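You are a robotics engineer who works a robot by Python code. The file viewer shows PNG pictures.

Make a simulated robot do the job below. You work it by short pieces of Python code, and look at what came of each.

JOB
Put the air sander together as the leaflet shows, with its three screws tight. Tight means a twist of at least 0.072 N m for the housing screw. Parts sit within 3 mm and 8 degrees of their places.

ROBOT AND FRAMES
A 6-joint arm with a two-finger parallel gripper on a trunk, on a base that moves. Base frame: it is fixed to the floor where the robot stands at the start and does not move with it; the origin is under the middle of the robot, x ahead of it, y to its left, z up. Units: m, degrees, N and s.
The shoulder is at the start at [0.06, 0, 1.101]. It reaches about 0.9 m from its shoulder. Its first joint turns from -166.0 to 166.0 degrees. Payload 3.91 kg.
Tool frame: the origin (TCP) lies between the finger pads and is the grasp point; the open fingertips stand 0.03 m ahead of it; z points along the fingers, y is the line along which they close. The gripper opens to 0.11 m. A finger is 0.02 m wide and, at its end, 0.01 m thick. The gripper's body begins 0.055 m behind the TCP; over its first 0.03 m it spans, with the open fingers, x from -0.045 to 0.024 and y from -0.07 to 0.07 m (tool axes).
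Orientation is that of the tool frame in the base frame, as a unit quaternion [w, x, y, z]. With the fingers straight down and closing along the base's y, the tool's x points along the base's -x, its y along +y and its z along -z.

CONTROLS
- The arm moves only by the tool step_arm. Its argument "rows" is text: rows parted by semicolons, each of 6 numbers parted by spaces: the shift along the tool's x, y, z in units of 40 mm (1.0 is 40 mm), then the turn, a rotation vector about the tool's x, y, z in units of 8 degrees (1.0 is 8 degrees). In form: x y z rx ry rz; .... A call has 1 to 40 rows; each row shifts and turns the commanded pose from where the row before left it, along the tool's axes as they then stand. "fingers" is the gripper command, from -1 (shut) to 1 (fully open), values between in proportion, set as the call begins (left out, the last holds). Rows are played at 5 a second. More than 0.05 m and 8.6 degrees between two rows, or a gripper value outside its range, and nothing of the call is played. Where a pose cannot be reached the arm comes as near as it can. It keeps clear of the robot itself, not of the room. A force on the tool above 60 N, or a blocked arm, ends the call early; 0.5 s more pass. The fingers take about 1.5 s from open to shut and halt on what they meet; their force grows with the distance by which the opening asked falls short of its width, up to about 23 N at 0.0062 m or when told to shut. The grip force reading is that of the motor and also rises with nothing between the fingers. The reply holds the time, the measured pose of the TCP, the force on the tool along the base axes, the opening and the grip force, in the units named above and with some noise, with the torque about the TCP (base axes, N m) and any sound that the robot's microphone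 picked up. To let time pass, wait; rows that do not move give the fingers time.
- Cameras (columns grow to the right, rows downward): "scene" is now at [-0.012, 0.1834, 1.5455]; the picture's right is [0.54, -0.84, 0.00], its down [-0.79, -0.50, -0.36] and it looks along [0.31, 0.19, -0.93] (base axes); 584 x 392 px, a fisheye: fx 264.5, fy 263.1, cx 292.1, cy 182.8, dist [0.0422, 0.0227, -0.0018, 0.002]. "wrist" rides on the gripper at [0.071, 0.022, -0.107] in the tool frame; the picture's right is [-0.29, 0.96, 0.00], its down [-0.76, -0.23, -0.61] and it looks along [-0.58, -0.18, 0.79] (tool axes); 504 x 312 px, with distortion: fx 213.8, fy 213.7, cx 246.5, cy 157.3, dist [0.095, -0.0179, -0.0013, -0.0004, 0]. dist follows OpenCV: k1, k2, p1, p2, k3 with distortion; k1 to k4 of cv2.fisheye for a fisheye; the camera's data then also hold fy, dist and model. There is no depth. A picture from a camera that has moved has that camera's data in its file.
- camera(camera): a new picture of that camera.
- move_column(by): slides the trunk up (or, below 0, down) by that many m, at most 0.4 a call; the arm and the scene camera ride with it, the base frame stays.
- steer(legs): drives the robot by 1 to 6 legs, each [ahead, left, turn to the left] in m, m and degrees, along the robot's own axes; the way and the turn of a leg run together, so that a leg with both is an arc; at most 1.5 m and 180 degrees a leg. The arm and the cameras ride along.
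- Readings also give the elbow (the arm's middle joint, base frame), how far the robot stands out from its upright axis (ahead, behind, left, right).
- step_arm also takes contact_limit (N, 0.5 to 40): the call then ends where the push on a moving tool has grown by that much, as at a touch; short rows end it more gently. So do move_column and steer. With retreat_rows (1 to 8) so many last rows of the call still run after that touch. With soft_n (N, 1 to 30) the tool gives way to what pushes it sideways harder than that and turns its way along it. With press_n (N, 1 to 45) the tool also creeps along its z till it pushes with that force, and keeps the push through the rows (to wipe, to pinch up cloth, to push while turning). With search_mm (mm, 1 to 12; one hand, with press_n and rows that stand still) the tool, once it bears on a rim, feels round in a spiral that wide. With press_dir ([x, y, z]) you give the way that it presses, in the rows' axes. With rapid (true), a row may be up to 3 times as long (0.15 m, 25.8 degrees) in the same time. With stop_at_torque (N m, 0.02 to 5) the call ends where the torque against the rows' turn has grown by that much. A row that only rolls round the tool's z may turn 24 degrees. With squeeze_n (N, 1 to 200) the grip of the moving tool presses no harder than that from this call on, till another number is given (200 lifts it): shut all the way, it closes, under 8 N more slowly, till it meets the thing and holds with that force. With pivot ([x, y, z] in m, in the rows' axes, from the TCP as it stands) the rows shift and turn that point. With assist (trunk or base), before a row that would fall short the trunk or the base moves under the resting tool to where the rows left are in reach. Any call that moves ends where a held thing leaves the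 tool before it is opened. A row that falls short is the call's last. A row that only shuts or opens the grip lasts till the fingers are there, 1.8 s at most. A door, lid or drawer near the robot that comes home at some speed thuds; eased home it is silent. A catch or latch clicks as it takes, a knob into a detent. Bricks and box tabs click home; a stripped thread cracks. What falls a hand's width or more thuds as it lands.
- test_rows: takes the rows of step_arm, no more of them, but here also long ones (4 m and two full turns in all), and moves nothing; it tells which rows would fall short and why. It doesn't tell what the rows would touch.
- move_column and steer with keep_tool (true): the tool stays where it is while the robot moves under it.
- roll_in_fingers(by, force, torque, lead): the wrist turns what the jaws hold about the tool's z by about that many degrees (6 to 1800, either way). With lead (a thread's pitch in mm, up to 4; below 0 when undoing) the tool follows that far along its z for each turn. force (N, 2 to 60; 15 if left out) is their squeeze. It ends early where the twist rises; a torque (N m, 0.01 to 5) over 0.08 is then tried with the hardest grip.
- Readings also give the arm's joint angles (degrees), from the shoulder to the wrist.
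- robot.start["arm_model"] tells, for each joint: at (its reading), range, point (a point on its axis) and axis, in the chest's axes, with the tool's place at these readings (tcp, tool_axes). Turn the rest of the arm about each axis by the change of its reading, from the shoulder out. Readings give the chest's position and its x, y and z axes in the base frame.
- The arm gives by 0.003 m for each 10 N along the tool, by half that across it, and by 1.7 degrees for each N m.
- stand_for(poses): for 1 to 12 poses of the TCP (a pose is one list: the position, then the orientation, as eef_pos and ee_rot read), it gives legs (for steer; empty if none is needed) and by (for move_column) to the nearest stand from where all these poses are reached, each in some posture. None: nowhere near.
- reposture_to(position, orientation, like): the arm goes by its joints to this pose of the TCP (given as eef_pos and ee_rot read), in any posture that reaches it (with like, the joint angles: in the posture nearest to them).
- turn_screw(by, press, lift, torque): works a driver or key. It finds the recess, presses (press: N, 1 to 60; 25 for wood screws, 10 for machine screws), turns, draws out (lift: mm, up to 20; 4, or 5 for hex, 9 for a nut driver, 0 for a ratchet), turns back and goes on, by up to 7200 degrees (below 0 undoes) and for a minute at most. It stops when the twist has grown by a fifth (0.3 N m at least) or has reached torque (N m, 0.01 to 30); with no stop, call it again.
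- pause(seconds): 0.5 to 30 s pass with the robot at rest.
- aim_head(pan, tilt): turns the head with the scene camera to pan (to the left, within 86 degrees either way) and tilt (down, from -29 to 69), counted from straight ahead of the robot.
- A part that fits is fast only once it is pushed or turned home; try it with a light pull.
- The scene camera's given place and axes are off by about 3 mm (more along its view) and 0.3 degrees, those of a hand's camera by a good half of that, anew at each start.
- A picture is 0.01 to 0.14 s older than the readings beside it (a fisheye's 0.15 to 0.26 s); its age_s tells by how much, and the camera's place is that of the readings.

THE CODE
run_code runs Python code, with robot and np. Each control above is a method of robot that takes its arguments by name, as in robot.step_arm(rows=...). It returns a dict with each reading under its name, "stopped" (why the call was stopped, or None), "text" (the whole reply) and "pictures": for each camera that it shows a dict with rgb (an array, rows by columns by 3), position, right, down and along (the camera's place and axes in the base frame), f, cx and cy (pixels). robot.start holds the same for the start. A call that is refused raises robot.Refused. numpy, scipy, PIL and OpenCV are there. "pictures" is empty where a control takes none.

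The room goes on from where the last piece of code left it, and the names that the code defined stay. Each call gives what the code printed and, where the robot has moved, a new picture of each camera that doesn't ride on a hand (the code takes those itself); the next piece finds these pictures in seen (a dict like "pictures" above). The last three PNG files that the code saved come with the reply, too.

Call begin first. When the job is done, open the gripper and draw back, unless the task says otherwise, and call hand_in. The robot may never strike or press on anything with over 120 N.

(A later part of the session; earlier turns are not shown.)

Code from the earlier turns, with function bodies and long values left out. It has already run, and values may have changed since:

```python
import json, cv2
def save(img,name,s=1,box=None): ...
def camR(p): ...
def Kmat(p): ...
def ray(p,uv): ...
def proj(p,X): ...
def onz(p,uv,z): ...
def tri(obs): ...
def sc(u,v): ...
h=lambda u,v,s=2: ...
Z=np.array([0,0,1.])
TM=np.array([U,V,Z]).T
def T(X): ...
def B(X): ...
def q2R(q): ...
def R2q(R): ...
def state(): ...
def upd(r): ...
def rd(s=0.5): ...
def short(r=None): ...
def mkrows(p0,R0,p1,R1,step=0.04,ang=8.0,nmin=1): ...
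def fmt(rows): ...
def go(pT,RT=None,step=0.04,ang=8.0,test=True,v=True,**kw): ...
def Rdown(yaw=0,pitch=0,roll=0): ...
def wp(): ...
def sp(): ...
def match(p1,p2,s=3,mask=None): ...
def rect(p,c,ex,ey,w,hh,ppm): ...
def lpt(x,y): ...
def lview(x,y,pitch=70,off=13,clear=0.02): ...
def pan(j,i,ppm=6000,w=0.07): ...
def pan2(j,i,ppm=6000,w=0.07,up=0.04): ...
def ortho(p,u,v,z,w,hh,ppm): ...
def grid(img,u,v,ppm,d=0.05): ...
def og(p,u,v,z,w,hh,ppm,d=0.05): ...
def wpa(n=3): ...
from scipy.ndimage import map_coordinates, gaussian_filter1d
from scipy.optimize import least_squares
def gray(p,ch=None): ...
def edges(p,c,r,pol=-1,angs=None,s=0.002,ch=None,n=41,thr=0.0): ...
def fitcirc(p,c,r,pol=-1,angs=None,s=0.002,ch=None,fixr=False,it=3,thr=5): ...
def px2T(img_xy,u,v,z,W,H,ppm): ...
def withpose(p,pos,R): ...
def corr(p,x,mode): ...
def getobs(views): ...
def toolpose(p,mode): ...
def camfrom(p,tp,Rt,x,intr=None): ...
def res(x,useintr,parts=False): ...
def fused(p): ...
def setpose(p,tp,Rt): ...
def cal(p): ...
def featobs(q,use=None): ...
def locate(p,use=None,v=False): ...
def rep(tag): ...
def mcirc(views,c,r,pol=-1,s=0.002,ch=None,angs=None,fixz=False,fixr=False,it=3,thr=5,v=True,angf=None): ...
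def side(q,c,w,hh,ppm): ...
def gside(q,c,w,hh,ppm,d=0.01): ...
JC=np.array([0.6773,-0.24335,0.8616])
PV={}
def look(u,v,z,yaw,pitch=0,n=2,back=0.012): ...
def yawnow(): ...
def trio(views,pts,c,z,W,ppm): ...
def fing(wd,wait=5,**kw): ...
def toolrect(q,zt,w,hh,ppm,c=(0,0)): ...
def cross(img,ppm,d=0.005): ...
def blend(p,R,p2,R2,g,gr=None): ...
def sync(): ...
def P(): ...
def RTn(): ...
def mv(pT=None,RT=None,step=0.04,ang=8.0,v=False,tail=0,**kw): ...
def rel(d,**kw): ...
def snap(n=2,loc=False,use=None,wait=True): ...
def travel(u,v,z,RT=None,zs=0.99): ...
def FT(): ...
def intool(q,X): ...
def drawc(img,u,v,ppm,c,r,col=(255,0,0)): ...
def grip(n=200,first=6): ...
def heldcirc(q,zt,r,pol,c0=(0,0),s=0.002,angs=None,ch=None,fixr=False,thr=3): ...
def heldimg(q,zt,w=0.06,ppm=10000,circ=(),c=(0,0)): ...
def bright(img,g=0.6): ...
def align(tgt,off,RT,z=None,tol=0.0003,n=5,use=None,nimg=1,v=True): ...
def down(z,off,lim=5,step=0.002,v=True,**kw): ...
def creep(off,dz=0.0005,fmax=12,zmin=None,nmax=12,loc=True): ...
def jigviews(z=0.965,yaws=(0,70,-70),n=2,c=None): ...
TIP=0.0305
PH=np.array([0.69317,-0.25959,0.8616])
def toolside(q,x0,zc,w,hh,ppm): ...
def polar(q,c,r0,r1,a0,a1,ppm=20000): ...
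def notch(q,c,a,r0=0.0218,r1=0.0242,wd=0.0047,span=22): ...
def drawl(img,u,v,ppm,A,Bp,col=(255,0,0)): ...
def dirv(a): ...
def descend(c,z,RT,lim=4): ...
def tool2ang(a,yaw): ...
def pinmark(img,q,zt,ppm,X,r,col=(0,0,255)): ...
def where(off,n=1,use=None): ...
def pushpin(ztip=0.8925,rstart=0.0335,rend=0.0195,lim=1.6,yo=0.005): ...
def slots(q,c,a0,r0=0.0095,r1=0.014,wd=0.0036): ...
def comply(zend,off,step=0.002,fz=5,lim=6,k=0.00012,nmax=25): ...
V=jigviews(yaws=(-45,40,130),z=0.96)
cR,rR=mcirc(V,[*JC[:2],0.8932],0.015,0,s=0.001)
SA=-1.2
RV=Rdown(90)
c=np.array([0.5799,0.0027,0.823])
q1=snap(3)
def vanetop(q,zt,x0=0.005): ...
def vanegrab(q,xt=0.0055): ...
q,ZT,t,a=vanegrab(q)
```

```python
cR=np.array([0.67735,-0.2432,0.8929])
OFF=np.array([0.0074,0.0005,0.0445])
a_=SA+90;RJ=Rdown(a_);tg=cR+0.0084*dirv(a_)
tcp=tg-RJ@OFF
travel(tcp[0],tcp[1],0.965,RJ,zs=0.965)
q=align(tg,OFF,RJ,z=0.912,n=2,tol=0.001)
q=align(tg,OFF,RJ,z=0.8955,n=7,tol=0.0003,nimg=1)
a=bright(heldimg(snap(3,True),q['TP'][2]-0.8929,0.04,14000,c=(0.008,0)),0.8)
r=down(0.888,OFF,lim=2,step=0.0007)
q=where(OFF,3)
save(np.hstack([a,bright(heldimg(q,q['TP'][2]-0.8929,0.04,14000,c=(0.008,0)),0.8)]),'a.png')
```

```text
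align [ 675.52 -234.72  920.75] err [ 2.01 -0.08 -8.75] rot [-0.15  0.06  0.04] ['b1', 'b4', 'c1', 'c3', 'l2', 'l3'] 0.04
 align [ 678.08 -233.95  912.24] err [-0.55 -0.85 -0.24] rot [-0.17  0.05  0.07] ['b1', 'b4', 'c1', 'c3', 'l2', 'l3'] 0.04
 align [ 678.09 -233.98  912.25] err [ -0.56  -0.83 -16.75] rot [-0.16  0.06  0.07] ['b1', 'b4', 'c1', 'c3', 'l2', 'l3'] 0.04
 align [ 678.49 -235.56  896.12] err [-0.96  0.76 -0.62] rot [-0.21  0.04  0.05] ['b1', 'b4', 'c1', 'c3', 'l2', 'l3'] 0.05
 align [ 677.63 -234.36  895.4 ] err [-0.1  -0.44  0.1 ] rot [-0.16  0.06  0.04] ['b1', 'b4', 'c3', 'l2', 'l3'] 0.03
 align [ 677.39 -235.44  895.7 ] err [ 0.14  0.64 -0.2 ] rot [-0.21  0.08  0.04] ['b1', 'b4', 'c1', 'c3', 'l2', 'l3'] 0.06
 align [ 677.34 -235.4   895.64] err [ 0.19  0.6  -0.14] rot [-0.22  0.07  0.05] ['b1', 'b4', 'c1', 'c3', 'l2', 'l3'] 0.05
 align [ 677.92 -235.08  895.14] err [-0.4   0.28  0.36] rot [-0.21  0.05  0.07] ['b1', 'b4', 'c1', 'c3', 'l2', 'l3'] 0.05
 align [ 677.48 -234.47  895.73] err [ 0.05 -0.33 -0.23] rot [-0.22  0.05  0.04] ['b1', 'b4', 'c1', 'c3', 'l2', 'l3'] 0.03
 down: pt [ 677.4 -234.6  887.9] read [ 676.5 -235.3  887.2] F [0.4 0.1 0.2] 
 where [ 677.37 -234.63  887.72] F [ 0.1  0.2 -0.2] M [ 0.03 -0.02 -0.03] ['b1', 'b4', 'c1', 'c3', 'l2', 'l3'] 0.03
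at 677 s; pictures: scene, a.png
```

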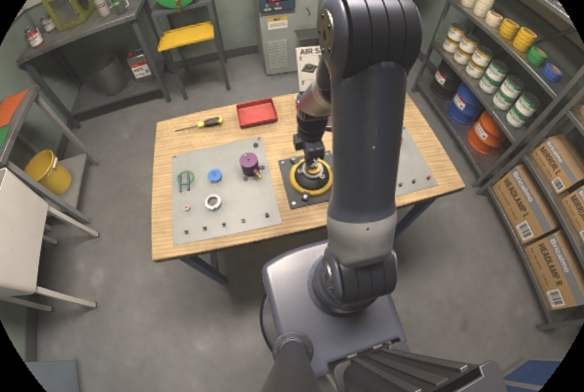

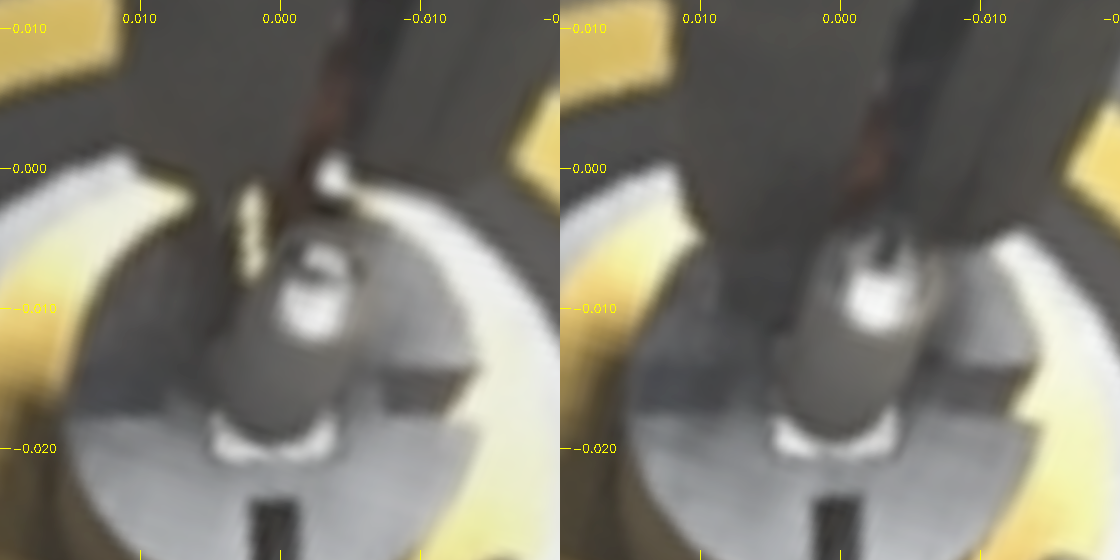

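```python
def vanefinish(a_,OFF):
    zb=0.8929+TIP+0.0009-OFF[2]
    r=down(zb,OFF,lim=2.5,step=0.001)
    for k in range(4):
        q=snap(1,True);X=q['TP']+q['TR']@OFF;rr=(X-cR)@dirv(a_);F_=FT()
        print(' r %.2f lat %.2f z %.1f Frad %.2f'%(rr*1e3,(X-cR)@dirv(a_+90)*1e3,X[2]*1e3,F_@dirv(a_)),F_.round(1))
        if rr<0.0077 or F_@dirv(a_)>0.6: break
        rel(-dirv(a_)*0.0005,tail=1)
    fing(0.0062,6,squeeze_n=12);short()
    rel([0,0,0.008],step=0.002,contact_limit=3);rel([0,0,0.022]+dirv(a_)*0.002,step=0.004,contact_limit=3)
    fing(0.05,3)
    mv([JC[0],JC[1],0.96]);q=snap(3,True)
    return q
q=vanefinish(a_,OFF)
save(og(q,*JC[:2],0.8929,0.06,0.06,12000,0.01),'a.png')
```

```text
down: pt [ 677.5 -234.6  879.9] read [ 678.3 -234.1  880.4] F [-0.6  0.6  0.1] 
 r 9.49 lat 0.33 z 879.3 Frad 0.28 [-0.   0.3  0.2]
 r 8.93 lat -0.08 z 879.8 Frad 0.06 [ 0.   0.1 -0.1]
 r 8.28 lat -0.38 z 879.3 Frad 0.07 [-0.1  0.1  0.2]
 r 7.89 lat 0.30 z 878.8 Frad -0.27 [ 0.2 -0.3  0.1]
t 684.7 TCP(T) [ 0.678  -0.2293  0.9241] z [ 0.001  0.003 -1.   ] x [-0.023 -1.    -0.003] F [ 0.5 -0.1 -0.1] M [0.   0.01 0.03] w 0.0066 gf 0.1 J [4.4, 35.9, 0.0, 107.3, 0.3, 36.8, -92.6]  
   >> mean force: [0.1, 0.29, 0.2] | joints allow a turn about the tool's z of: [260.0, -80.0]
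at 690 s; pictures: scene, a.png
```

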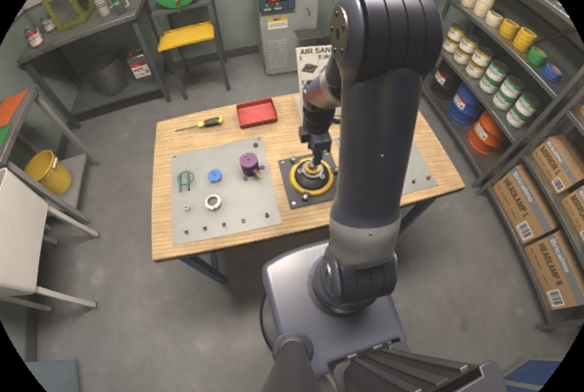

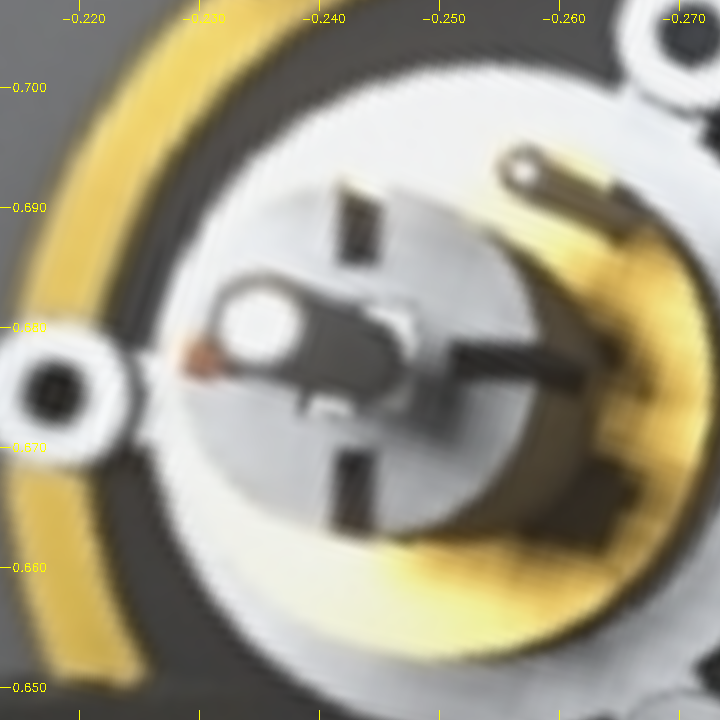

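```python
def vanetop(q,zt,x0=0.005,w=0.016):
    qq=setpose(q['raw'],B([0,0,0]),TM@Rdown(0));ppm=20000
    im=ortho(qq,-x0,0,-zt,w,0.03,ppm).astype(float)
    s=cv2.GaussianBlur(im[...,0]-im[...,2],(0,0),2)
    m=s>0.55*s.max();n,lab=cv2.connectedComponents(m.astype(np.uint8));k=lab[np.unravel_index(s.argmax(),s.shape)]
    ys,xs=np.nonzero(lab==k);H,W=s.shape
    sel=(ys>ys.min()+20)&(ys<ys.min()+110)
    return np.array([x0+(ys.min()+.5-H/2)/ppm+0.0034,-(xs[sel].mean()+.5-W/2)/ppm-0.0001]),(ys.max()-ys.min())/ppm,(xs.max()-xs.min())/ppm
def vanefetch(v0,xt=0.0052):
    fing(0.014,2)
    travel(0.5797,v0+xt,0.872,RV,zs=0.96)
    q=snap(2);t,L,w=vanetop(q,q['TP'][2]-0.823,xt,0.024);print('far',t,L,w,q['TP']+q['TR']@np.r_[t,q['TP'][2]-0.823])
    d=RTn()@np.array([t[0]-xt,t[1]-0.0003,0])
    if np.linalg.norm(d)>0.008: raise RuntimeError('vane?')
    mv(np.r_[(P()+d)[:2],0.858],RV,step=0.004,contact_limit=3);q=snap(2)
    return vanegrab(q,xt)
q,ZT,t,a=vanefetch(0.066)
save(np.hstack([a,bright(heldimg(q,ZT,0.03,16000,c=(0.0085,0)),0.8),bright(heldimg(q,ZT+0.0187,0.03,16000,c=(0.0055,0)),0.8)]),'a.png')
```

```text
far [ 0.0073 -0.0005] 0.0071 0.00305 [0.5806 0.0642 0.823 ]
before [ 0.0062 -0.0004] 0.00885 0.00315 [np.float64(0.8488385741174), np.float64(0.8486250009410901)]
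before [ 0.0062 -0.0004] 0.0086 0.00315 [np.float64(0.8488385741174), np.float64(0.8486250009410901), np.float64(0.84883713626952)]
t 704.8 TCP(T) [0.5804 0.0691 0.8477] z [ 0.003 -0.003 -1.   ] x [ 0.006 -1.     0.003] F [2.4 0.3 0.9] M [-0.05 -0.07  0.  ] w 0.0023 gf 12.4 J [-45.0, 48.9, 0.0, 103.6, -0.1, 27.3, -44.5]  
   >> mean force: [0.72, 0.94, 0.28] | joints allow a turn about the tool's z of: [210.0, -120.0]
at 708 s; pictures: scene, a.png
```

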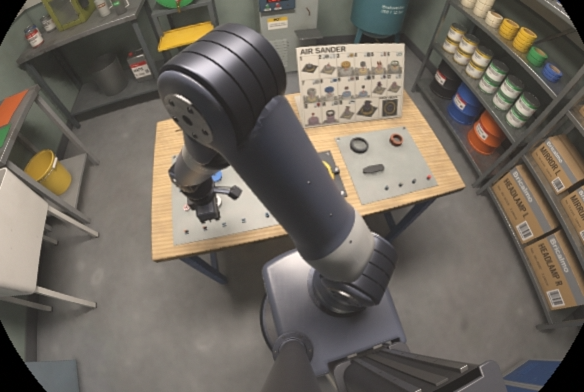

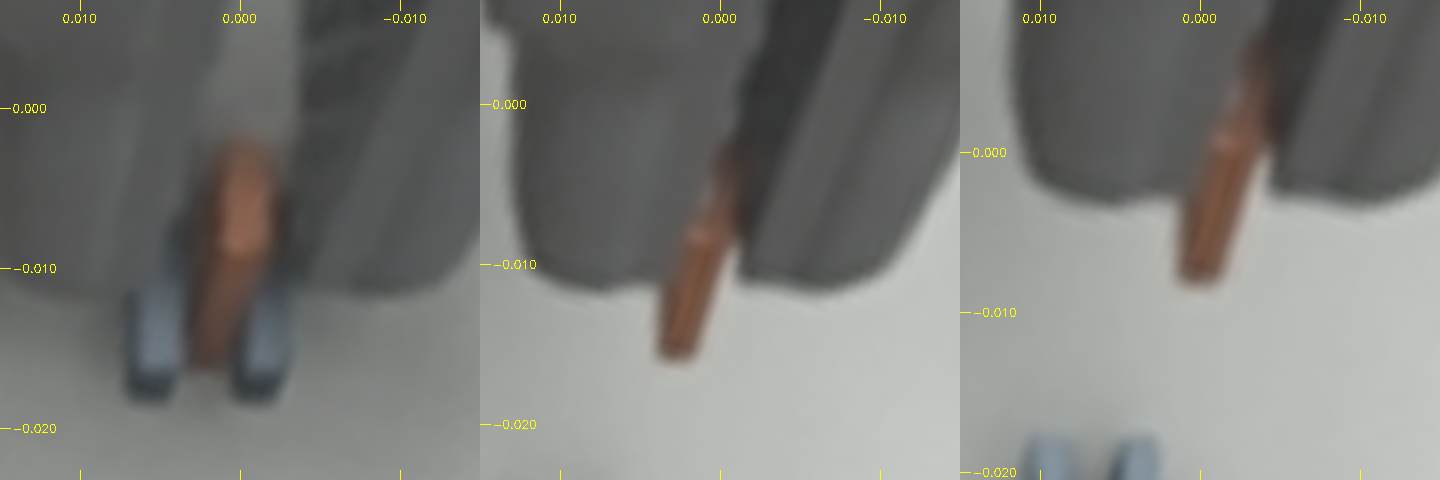

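```python
def vaneplace(a_,OFF,yaw=None,r0=0.0084):
    RJ=Rdown(a_ if yaw is None else yaw);tg=cR+r0*dirv(a_);tcp=tg-RJ@OFF
    travel(tcp[0],tcp[1],0.965,RJ,zs=0.965)
    q=align(tg,OFF,RJ,z=0.912,n=2,tol=0.001,v=False)
    mv(np.r_[(tg-RJ@OFF)[:2],0.896+OFF[2]],step=0.003,contact_limit=2.5)
    for k in range(9):
        q=snap(1,True);X=q['TP']+q['TR']@OFF;e=tg-X;e[2]=0.8955-X[2]
        er_,et_=e@dirv(a_),e@dirv(a_+90);print('  err rad %.2f tan %.2f z %.1f'%(er_*1e3,et_*1e3,e[2]*1e3),len(q['O']))
        if abs(et_)<0.00025 and -0.0008<er_<0.0004: break
        mv(P()+e*[0.75,0.75,0.5],step=0.002)
    r=down(0.888,OFF,lim=2,step=0.0007)
    q=where(OFF,2)
    return r,q
OFF=np.array([0.0085,0.0001,0.0445]);a_=SA
r,q=vaneplace(a_,OFF)
if not r['stopped']:
    q=vanefinish(a_,OFF)
save(og(q,*JC[:2],0.8929,0.06,0.06,12000,0.01),'a.png')
```

```text
err rad 0.24 tan 0.35 z -0.2 6
  err rad -0.37 tan -0.05 z 0.3 6
 down: pt [ 686.  -243.4  887.9] read [ 685.9 -243.7  887.4] F [-0.6  1.6  0.8] 
 where [ 686.45 -243.1   887.58] F [-0.1 -0.2  0.3] M [0.   0.01 0.  ] ['b1', 'b2', 'c1', 'c2', 'l1', 'l3'] 0.04
 down: pt [ 686.4 -243.3  879.9] read [ 686.7 -244.2  880.4] F [-0.   0.4 -0.4] 
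 r 8.74 lat -0.37 z 880.2 Frad 0.11 [ 0.1  0.1 -0. ]
 r 7.72 lat -0.13 z 879.3 Frad 0.03 [ 0.  -0.1 -0. ]
 r 7.77 lat -0.13 z 879.3 Frad 0.28 [ 0.3 -0.  -0.2]
 r 7.41 lat 0.34 z 879.9 Frad 0.22 [ 0.2 -0.1 -0.2]
t 727.0 TCP(T) [ 0.6941 -0.2441  0.9237] z [-0.005  0.009 -1.   ] x [-1.     0.02   0.005] F [0.  0.1 0.9] M [ 0.03 -0.02  0.01] w 0.0072 gf 0.1 J [6.6, 37.4, 0.0, 104.0, 0.8, 38.8, -5.3]  
   >> mean force: [-0.1, 0.07, -0.06] | joints allow a turn about the tool's z of: [170.0, -160.0]
at 732 s; pictures: scene, a.png
```

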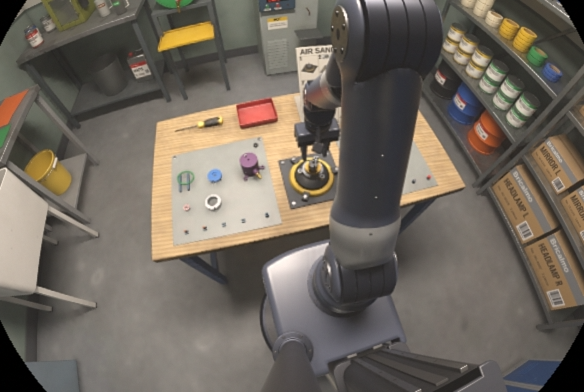

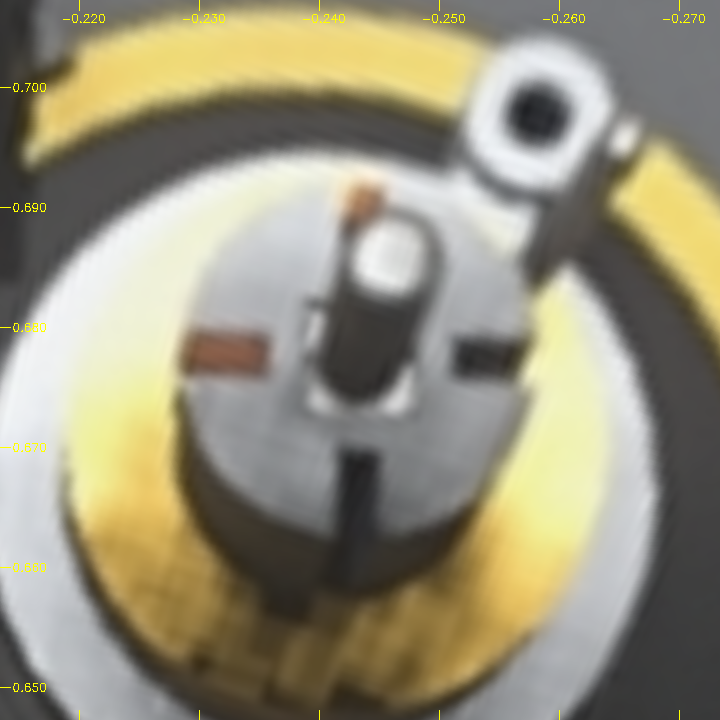

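```python
qlast=q
q,ZT,t,a=vanefetch(0.1265)
save(np.hstack([a,bright(heldimg(q,ZT,0.03,16000,c=(0.0085,0)),0.8),bright(heldimg(q,ZT+0.0187,0.03,16000,c=(0.0055,0)),0.8)]),'a.png');print(ZT)
```

```text
far [ 0.0049 -0.0017] 0.0076 0.0031 [0.5811 0.1254 0.823 ]
before [0.0063 0.0006] 0.01065 0.00335 [np.float64(0.8481390666588459), np.float64(0.848354173330596)]
before [0.0043 0.0004] 0.01065 0.00335 [np.float64(0.8481390666588459), np.float64(0.848354173330596), np.float64(0.8461506212291312)]
t 746.4 TCP(T) [0.5823 0.1293 0.8468] z [-0.003  0.001 -1.   ] x [-0.    -1.    -0.001] F [-0.1  0.8  1.4] M [0.   0.04 0.  ] w 0.002 gf 12.6 J [-50.3, 52.4, 0.0, 94.1, 0.4, 33.4, -39.3]  
   >> mean force: [-0.27, 0.2, 0.37] | joints allow a turn about the tool's z of: [210.0, -130.0]
0.024547953739524342
at 750 s; pictures: scene, a.png
```

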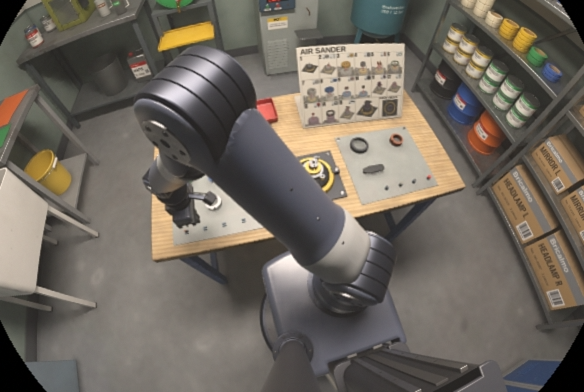

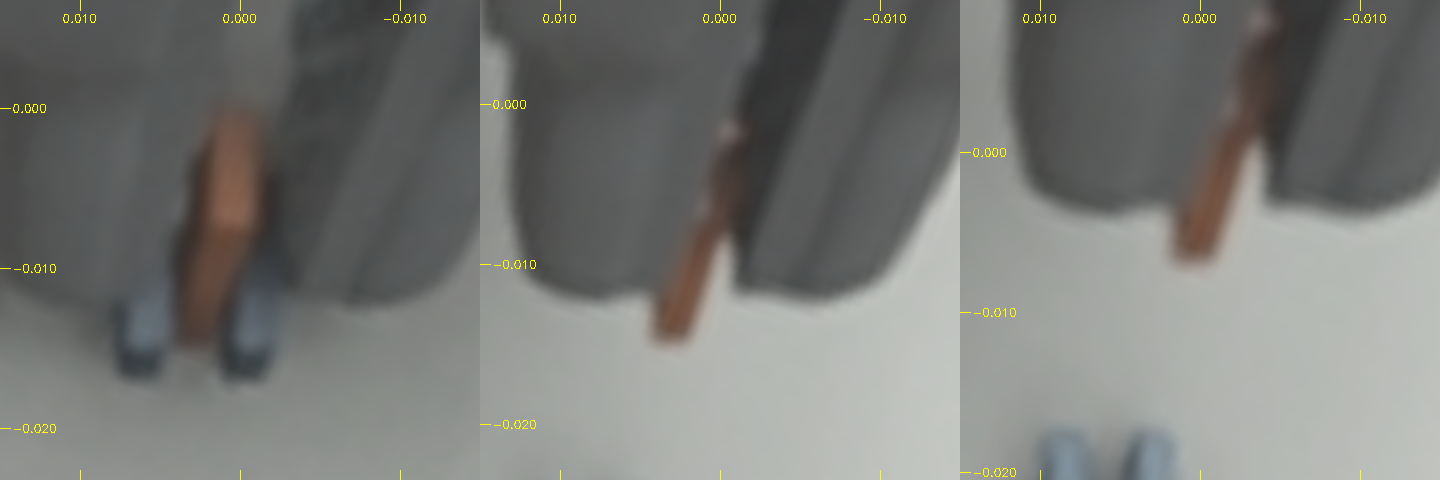

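```python
OFF=np.array([0.0072,0.0004,0.0432]);a_=SA-90
mv(np.r_[P()[:2],0.965]);mv([0.62,-0.1,0.965],Rdown(0))
r,q=vaneplace(a_,OFF)
if not r['stopped']:
    q=vanefinish(a_,OFF)
save(og(q,*JC[:2],0.8929,0.06,0.06,12000,0.01),'a.png')
```

```text
err rad 0.18 tan 0.03 z -0.5 5
 down: pt [ 677.2 -251.5  888. ] read [ 677.2 -252.4  887.6] F [ 0.5 -0.3  1. ] 
 where [ 676.48 -251.09  887.59] F [ 0.1 -0.4 -0.4] M [ 0.   -0.02 -0.01] ['b2', 'b3', 'c3', 'l1', 'l2', 'l3'] 0.08
 down: pt [ 676.7 -251.3  881.1] read [ 677.5 -252.5  881.6] F [ 1.3 -0.1 -0.2] 
 r 8.04 lat -0.71 z 881.9 Frad -0.04 [0.  0.  0.2]
 r 7.71 lat -0.14 z 881.6 Frad 0.01 [-0.3 -0.  -0.1]
 r 7.42 lat 0.48 z 881.2 Frad 0.11 [ 0.  -0.1 -0. ]
t 769.0 TCP(T) [ 0.6776 -0.2586  0.9242] z [-0.002 -0.001 -1.   ] x [ 0.024  1.    -0.001] F [ 0.4 -1.  -0.3] M [ 0.   -0.04  0.01] w 0.0063 gf 0.2 J [8.7, 36.1, 0.0, 106.9, 0.0, 36.9, 83.4]  
   >> mean force: [-0.17, 0.12, 0.06] | joints allow a turn about the tool's z of: [90.0, -250.0]
at 774 s; pictures: scene, a.png
```

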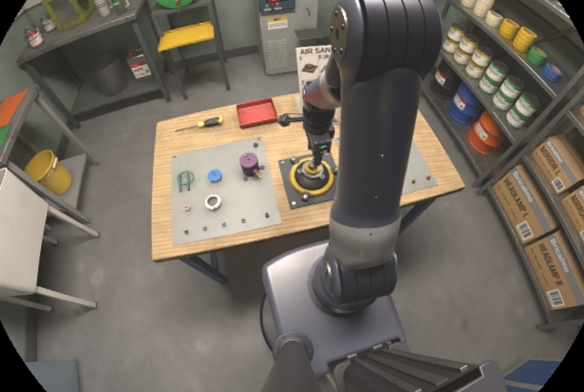

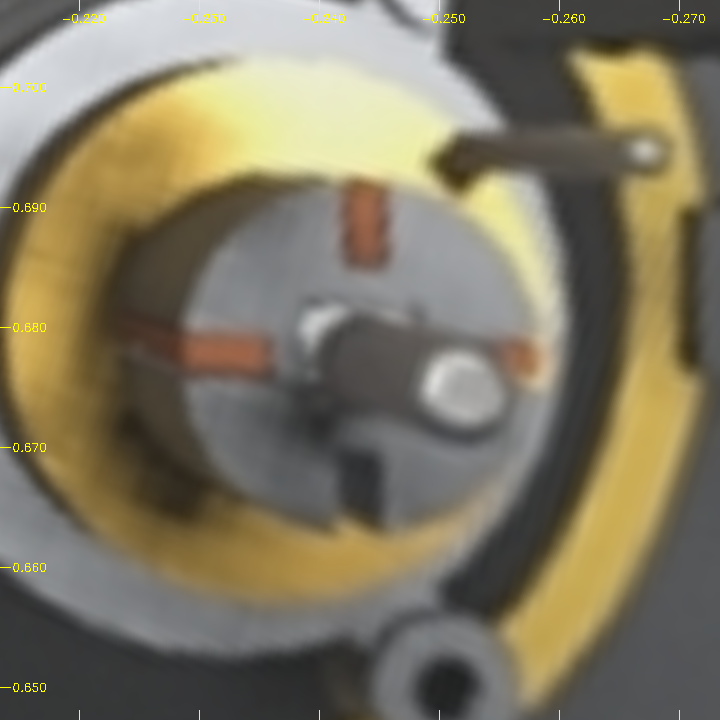

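```python
V=jigviews(yaws=(-60,0,70),z=0.96,n=2)
cR2,rR=mcirc(V,[*JC[:2],0.8929],0.015,0,s=0.001,fixz=True)
for q in V:
    an,wd=notch(q,cR2,178.8,0.0085,0.0135,0.0035,span=25);print(an,wd,cR2+0.011*dirv(an))
save(np.hstack([og(q,*JC[:2],0.8929,0.045,0.045,10000,0.01) for q in V]),'b.png')
xt=-0.005
fing(0.015,2)
travel(0.581,0.1865+xt,0.872,RV,zs=0.96)
for z in (0.86,0.8485,None):
    q=snap(2);zt=(q['TP'][2]+P()[2])/2-0.823;t,L,w=vanetop(q,zt,xt,0.02);print(t,L,w,q['TP']+q['TR']@np.r_[t,zt],zt)
    d=RTn()@np.array([t[0]-xt,t[1]-0.0003,0])
    if np.linalg.norm(d)>0.008: raise RuntimeError('vane?')
    if z: mv(np.r_[(P()+d)[:2],z],RV,step=0.003,contact_limit=3)
save(bright(heldimg(q,zt,0.04,16000,c=(0,0)),0.8),'a.png')
```

```text
circle c [ 677.29 -243.46  892.9 ] r 14.96 n 179 med 0.12
178.93157894736845 0.0035871109100200265 [ 0.6663 -0.2433  0.8929]
179.45789473684212 0.0036881562877670694 [ 0.6663 -0.2434  0.8929]
178.0105263157895 0.003334497465652419 [ 0.6663 -0.2431  0.8929]
[-0.0047 -0.0001] 0.0077 0.00325 [0.5816 0.1877 0.823 ] 0.04892438977564084
[-0.0046  0.0005] 0.00945 0.00325 [0.5811 0.1867 0.8231] 0.037494345305421284
[-0.0061 -0.0004] 0.01025 0.00335 [0.5816 0.1876 0.8234] 0.026343072636664466
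at 791 s; pictures: scene, b.png, a.png
```

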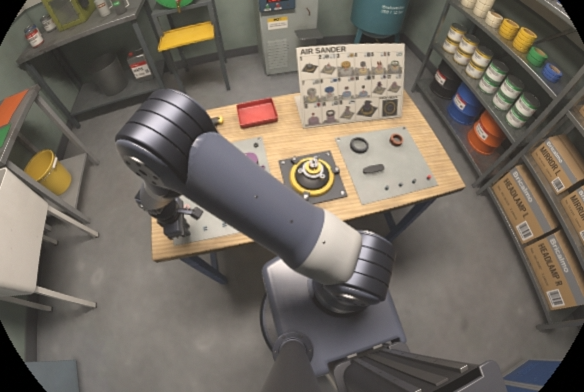

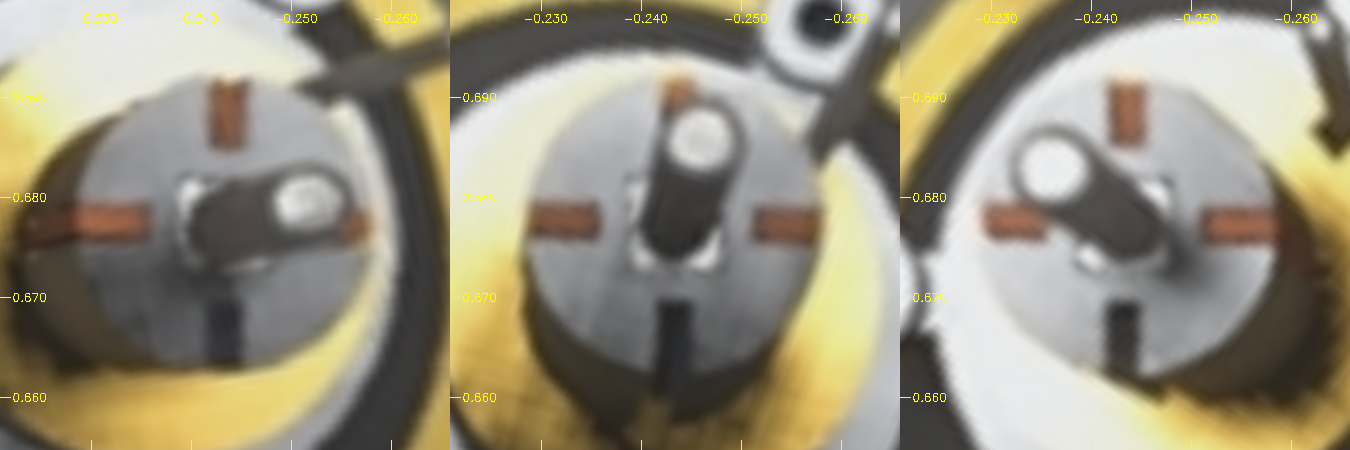

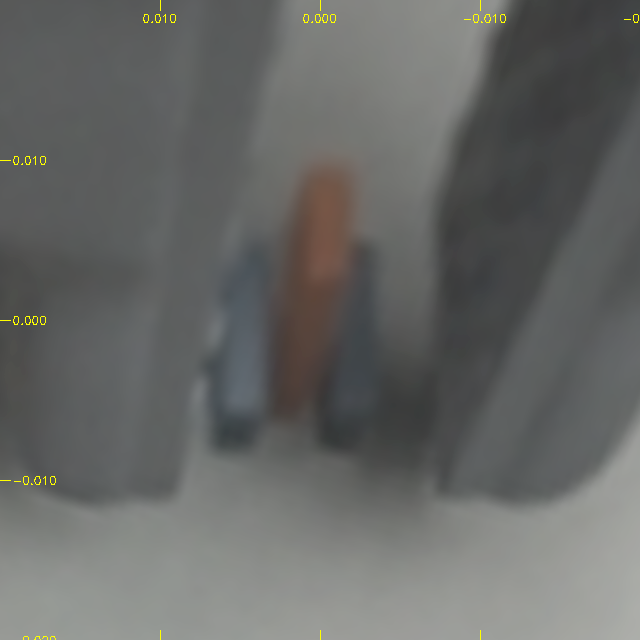

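```python
rel(RTn()@np.array([-0.0015,-0.0006,0.0008]),tail=2)
fing(0.011,3)
q=snap(3);zt=(q['TP'][2]+P()[2])/2-0.823;t,L,w=vanetop(q,zt,xt,0.02);print(t,L,w,zt)
a=bright(heldimg(q,zt,0.03,16000,c=(0,0)),0.8)
fing(0,8,squeeze_n=12);short();q=snap(3);b=bright(heldimg(q,zt,0.03,16000,c=(0,0)),0.8)
rel([0,0,0.012],step=0.002,contact_limit=5);rel([0,0,0.05],step=0.02)
q=snap(3)
save(np.hstack([a,b,bright(heldimg(q,zt+0.0187,0.03,16000,c=(0,0)),0.8)]),'a.png')
```

```text
[-0.0043  0.0005] 0.01385 0.0038 0.025656774429644646
t 795.1 TCP(T) [0.5832 0.1828 0.8489] z [ 0.009  0.003 -1.   ] x [-0.002 -1.    -0.003] F [ 0.  -0.4  0.3] M [ 0.05 -0.03 -0.01] w 0.0023 gf 11.8 J [-54.4, 55.6, 0.0, 85.4, -0.2, 38.5, -34.6]  
   >> mean force: [0.08, -0.06, -0.02] | joints allow a turn about the tool's z of: [200.0, -130.0]
at 799 s; pictures: scene, a.png
```

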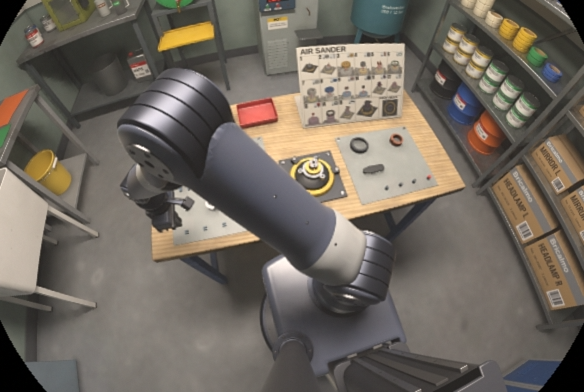

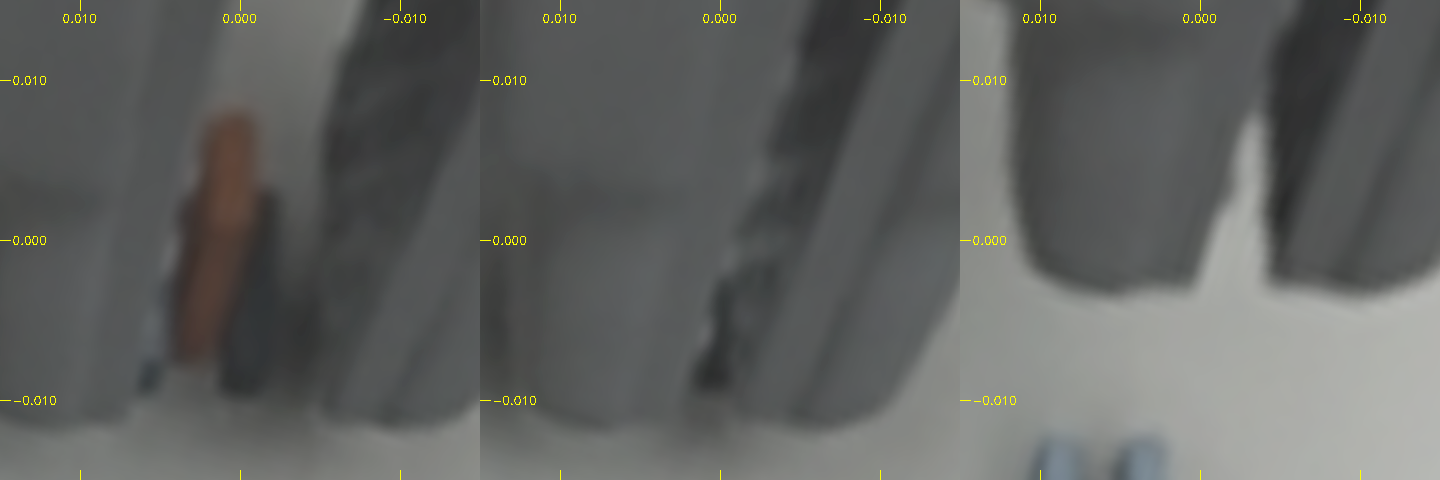

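```python
cR=np.array([0.6773,-0.24346,0.8929])
OFF=np.array([-0.0084,0.0004,0.0444]);a_=178.9
mv(np.r_[P()[:2],0.965]);mv([0.62,-0.1,0.965],Rdown(0))
r,q=vaneplace(a_,OFF,yaw=a_-180,r0=0.0086)
save(bright(heldimg(q,q['TP'][2]-0.8929,0.05,12000,c=(0,0)),0.8),'b.png')
if not r['stopped']:
    q=vanefinish(a_,OFF)
save(og(q,*JC[:2],0.8929,0.06,0.06,12000,0.01),'a.png')
```

```text
err rad 0.18 tan -0.56 z -0.4 6
  err rad -0.22 tan -0.03 z 0.0 6
 down: pt [ 668.6 -243.4  887.9] read [ 669.3 -244.3  887.2] F [-0.3  0.4 -0.1] 
 where [ 668.82 -243.08  887.43] F [ 0.2 -0.1 -0.1] M [-0.01  0.02 -0.06] ['b1', 'b3', 'c1', 'c2', 'l1', 'l3'] 0.09
 down: pt [ 668.8 -243.2  879.9] read [ 669.  -243.2  880.1] F [-0.1 -0.3 -0.7] 
 r 8.14 lat -0.48 z 879.0 Frad 0.04 [-0.   0.2  0.2]
 r 8.14 lat -0.47 z 879.1 Frad -0.05 [ 0.1  0.2 -0.2]
 r 8.15 lat -0.47 z 879.1 Frad 0.00 [-0.   0.  -0.4]
 r 7.88 lat 0.27 z 879.3 Frad 2.17 [-2.2  0.4 -0.3]
t 818.6 TCP(T) [ 0.6626 -0.2437  0.9245] z [-0.002  0.001 -1.   ] x [-1.     0.02   0.002] F [-0.5  0.3 -0.3] M [-0.02  0.02  0.02] w 0.0065 gf 0.0 J [6.8, 34.6, 0.0, 110.1, 0.0, 35.3, -4.8]  
   >> mean force: [-0.25, -0.15, 0.0] | joints allow a turn about the tool's z of: [170.0, -160.0]
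at 824 s; pictures: scene, b.png, a.png
```

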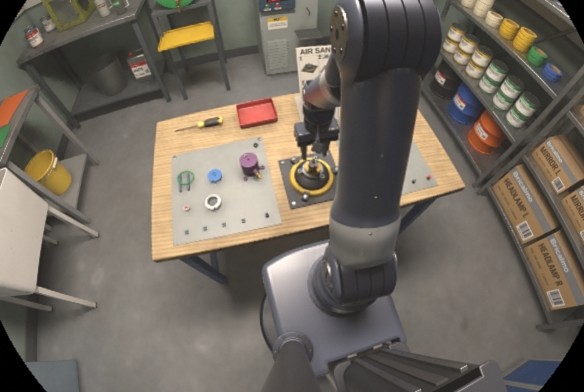

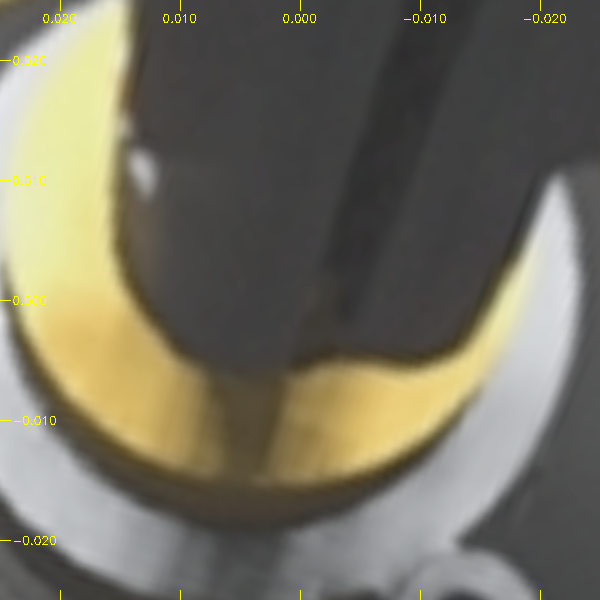

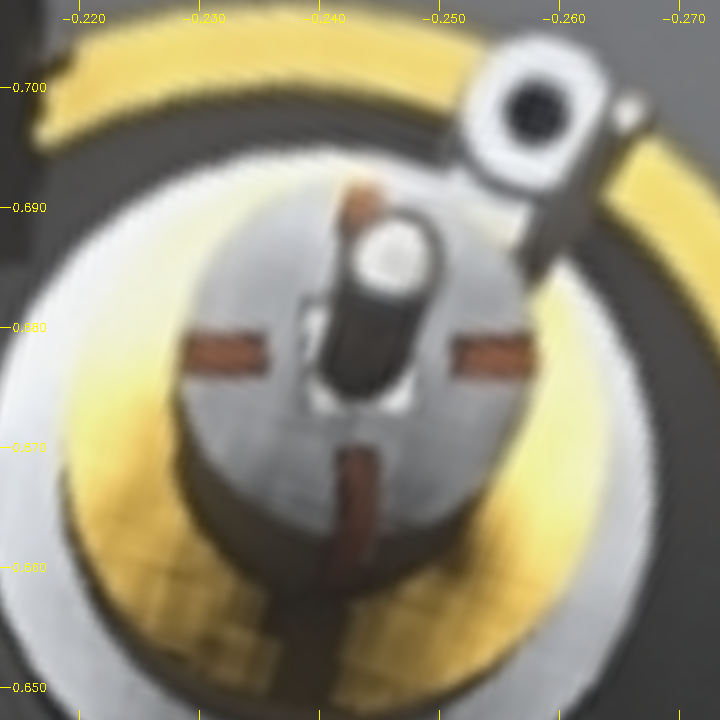

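```python
def pintop(V,guess):
    X=np.array(guess,float)
    for it in range(2):
        obs=[]
        for q in V:
            ppm=20000;im=ortho(q,X[0],X[1],X[2],0.008,0.008,ppm).astype(float).mean(2)
            g=cv2.GaussianBlur(im,(0,0),12)-cv2.GaussianBlur(im,(0,0),30)
            m=np.zeros_like(g);cv2.circle(m,(80,80),45 if it==0 else 20,1,-1)
            y,x=np.unravel_index((g*m).argmax(),g.shape)
            obs.append((q,proj(q,B(px2T((x,y),X[0],X[1],X[2],160,160,ppm)))))
        X,e=tri(obs);X=T(X)
    d=X-JC;print('pin top',(X*1e3).round(1),'r %.1f ang %.1f'%(np.hypot(*d[:2])*1e3,np.degrees(np.arctan2(d[1],d[0]))),np.round(e,2));return X
save(pushpin(yo=0.002),'b.png')
fing(0.08,3,squeeze_n=200)
V=jigviews(yaws=(-40,50,134),z=0.96)
save(np.vstack([np.hstack([og(q,*PH[:2],0.8985,0.04,0.04,10000,0.01) for q in V]),np.hstack([og(q,*PH[:2],0.8736,0.04,0.04,10000,0.01) for q in V])]),'a.png')
pintop(V,[0.6915,-0.2595,0.8985]);mcirc(V,[*JC[:2],0.8736],0.025,0,fixz=True)
```

```text
face r 28.8 F radial 0.18 ['b3', 'c1', 'c2', 'l3']
face r 24.2 F radial -0.20 ['b3', 'c1', 'c2']
face r 23.6 F radial -0.12 ['b3', 'c1', 'c2', 'l3']
face r 22.5 F radial 0.52 ['b3', 'c1', 'c2']
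face r 21.7 F radial 0.30 ['b3', 'c1', 'c2', 'l3']
pin top [ 689.4 -259.   900. ] r 19.8 ang -52.3 [0.89 1.45 1.08]
circle c [ 676.76 -243.04  873.6 ] r 25.15 n 175 med 0.16
at 854 s; pictures: scene, b.png, a.png
```

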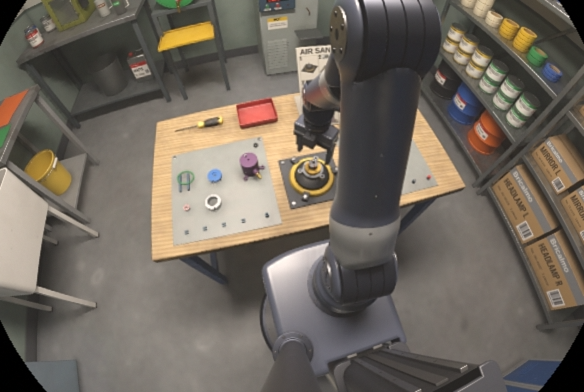

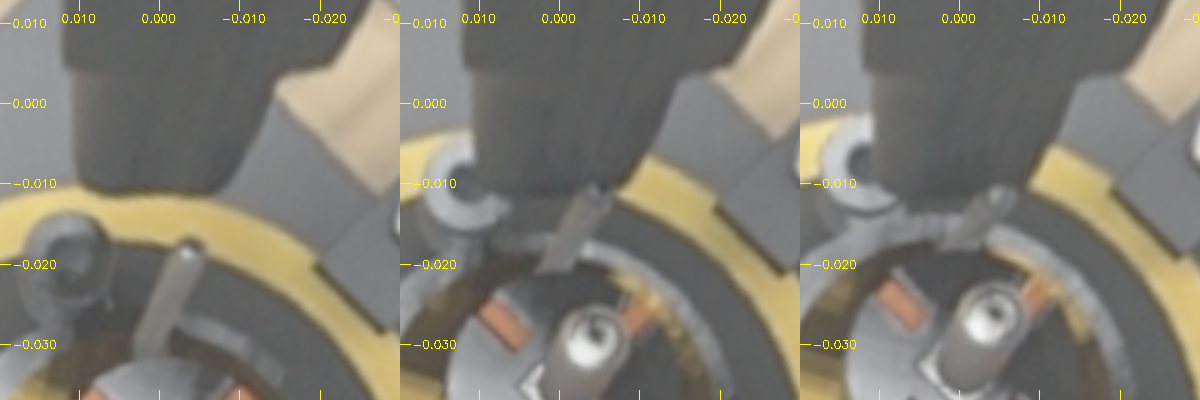

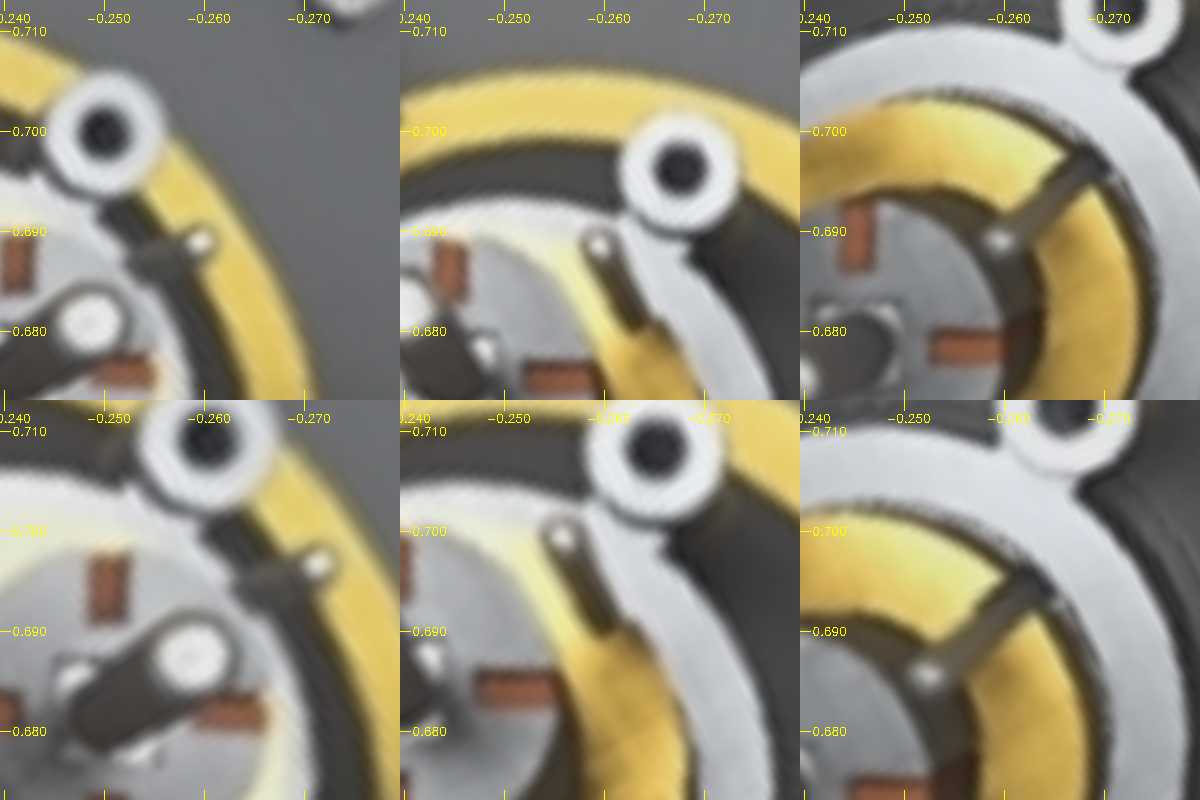

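```python
fing(0.11,2)
c=np.array([0.783,0.178,0.81])
travel(0.76,0.17,0.96,Rdown(20),zs=0.97)
OV=[]
for yaw,pi in ((0,25),(45,30),(-30,0),(90,0)):
    RT=Rdown(yaw,pi)
    try:
        mv(c-RT[:,2]*0.095+Z*0.012,RT);OV.append(snap(2))
    except RuntimeError as e: print(e)
save(np.vstack([np.hstack([side(q,c,0.1,0.1,6000) for q in OV[:2]]),np.hstack([og(q,*c,0.1,0.1,6000,0.02) for q in OV[2:]])]),'a.png')
```

```text
at 870 s; pictures: scene, a.png
```

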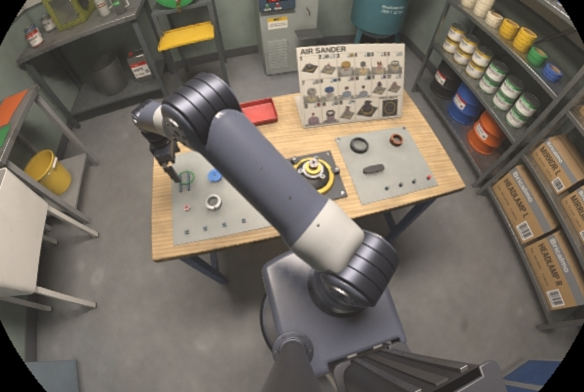

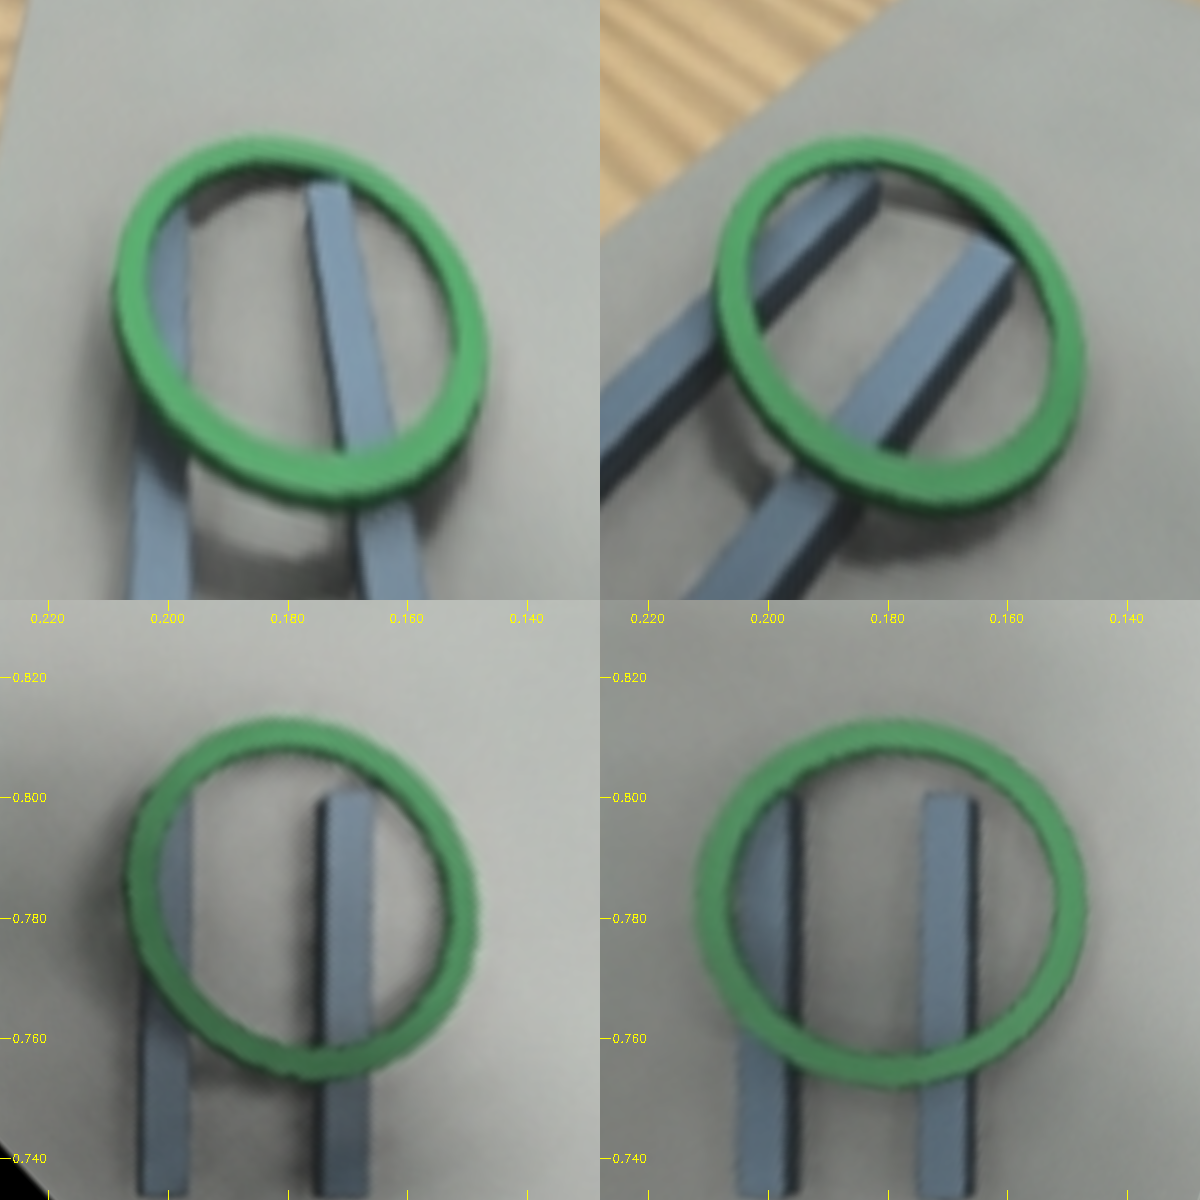

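```python
def green(q): 
    im=q['rgb'].astype(np.float32);return (im[...,1]-0.5*(im[...,0]+im[...,2]))/(im[...,1]+15)
def ringpts(q,c,n,R,s=0.007,thr=0.12):
    e1=np.cross(n,[0,1,0]);e1/=np.linalg.norm(e1);e2=np.cross(n,e1);g=green(q)
    out=[];wd=[]
    for a in np.radians(np.arange(0,360,5)):
        d=np.cos(a)*e1+np.sin(a)*e2;rs=R+np.linspace(-s,s,71);G=c+rs[:,None]*d
        uv=proj(q,B(G));I=map_coordinates(g,[uv[:,1],uv[:,0]],order=1)
        if I.max()<thr*1.5: continue
        m=I>0.5*I.max()
        if m[0] or m[-1]: continue
        k=np.nonzero(m)[0];out.append(proj(q,B(c+d*(rs[k[0]]+rs[k[-1]])/2)));wd.append(rs[k[-1]]-rs[k[0]])
    return np.array(out),np.array(wd)
def ringfit(views,c,n=(0,0,1),R=0.029,fixR=False,s0=0.009):
    x=np.r_[np.array(c)*1e3,np.degrees(n[0]/n[2]),np.degrees(n[1]/n[2]),R*1e3]
    nn=lambda x:(lambda v:v/np.linalg.norm(v))(np.array([np.radians(x[3]),np.radians(x[4]),1]))
    for it in range(4):
        O=[];D=[];W=[]
        for q in views:
            uv,wd=ringpts(q,x[:3]/1e3,nn(x),x[5]/1e3,s0 if it<2 else 0.005)
            if len(uv): D.append(T(ray(q,uv)));O.append(np.tile(T(q['position'])*1e3,(len(uv),1)));W.append(wd)
        O=np.vstack(O);D=np.vstack(D)
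        def f(y):
            n_=nn(y);t=((y[:3]-O)@n_)/(D@n_);return np.linalg.norm(O+D*t[:,None]-y[:3],axis=1)-(R*1e3 if fixR else y[5])
        o=least_squares(f,x,loss='soft_l1',f_scale=0.3);x=o.x
    print('ring c',x[:3].round(2),'n',nn(x).round(3),'tilt %.1f'%np.degrees(np.arccos(nn(x)[2])),'R %.2f'%x[5],'med %.2f'%np.median(abs(o.fun)),len(O),'band',np.percentile(np.concatenate(W),[10,50]).round(4))
    return x[:3]/1e3,nn(x),x[5]/1e3
oc,on,oR=ringfit(OV+PV['oring'],[0.783,0.178,0.812])
_=ringfit(OV,oc,on)
```

```text
ring c [783.08 177.86 811.6 ] n [ 0.127 -0.18   0.975] tilt 12.7 R 28.21 med 0.28 490 band [0.0054 0.0061]
ring c [782.82 177.83 812.02] n [ 0.127 -0.179  0.976] tilt 12.7 R 28.15 med 0.14 282 band [0.0056 0.0061]
at 870 s; pictures: none, as the robot has not moved
```

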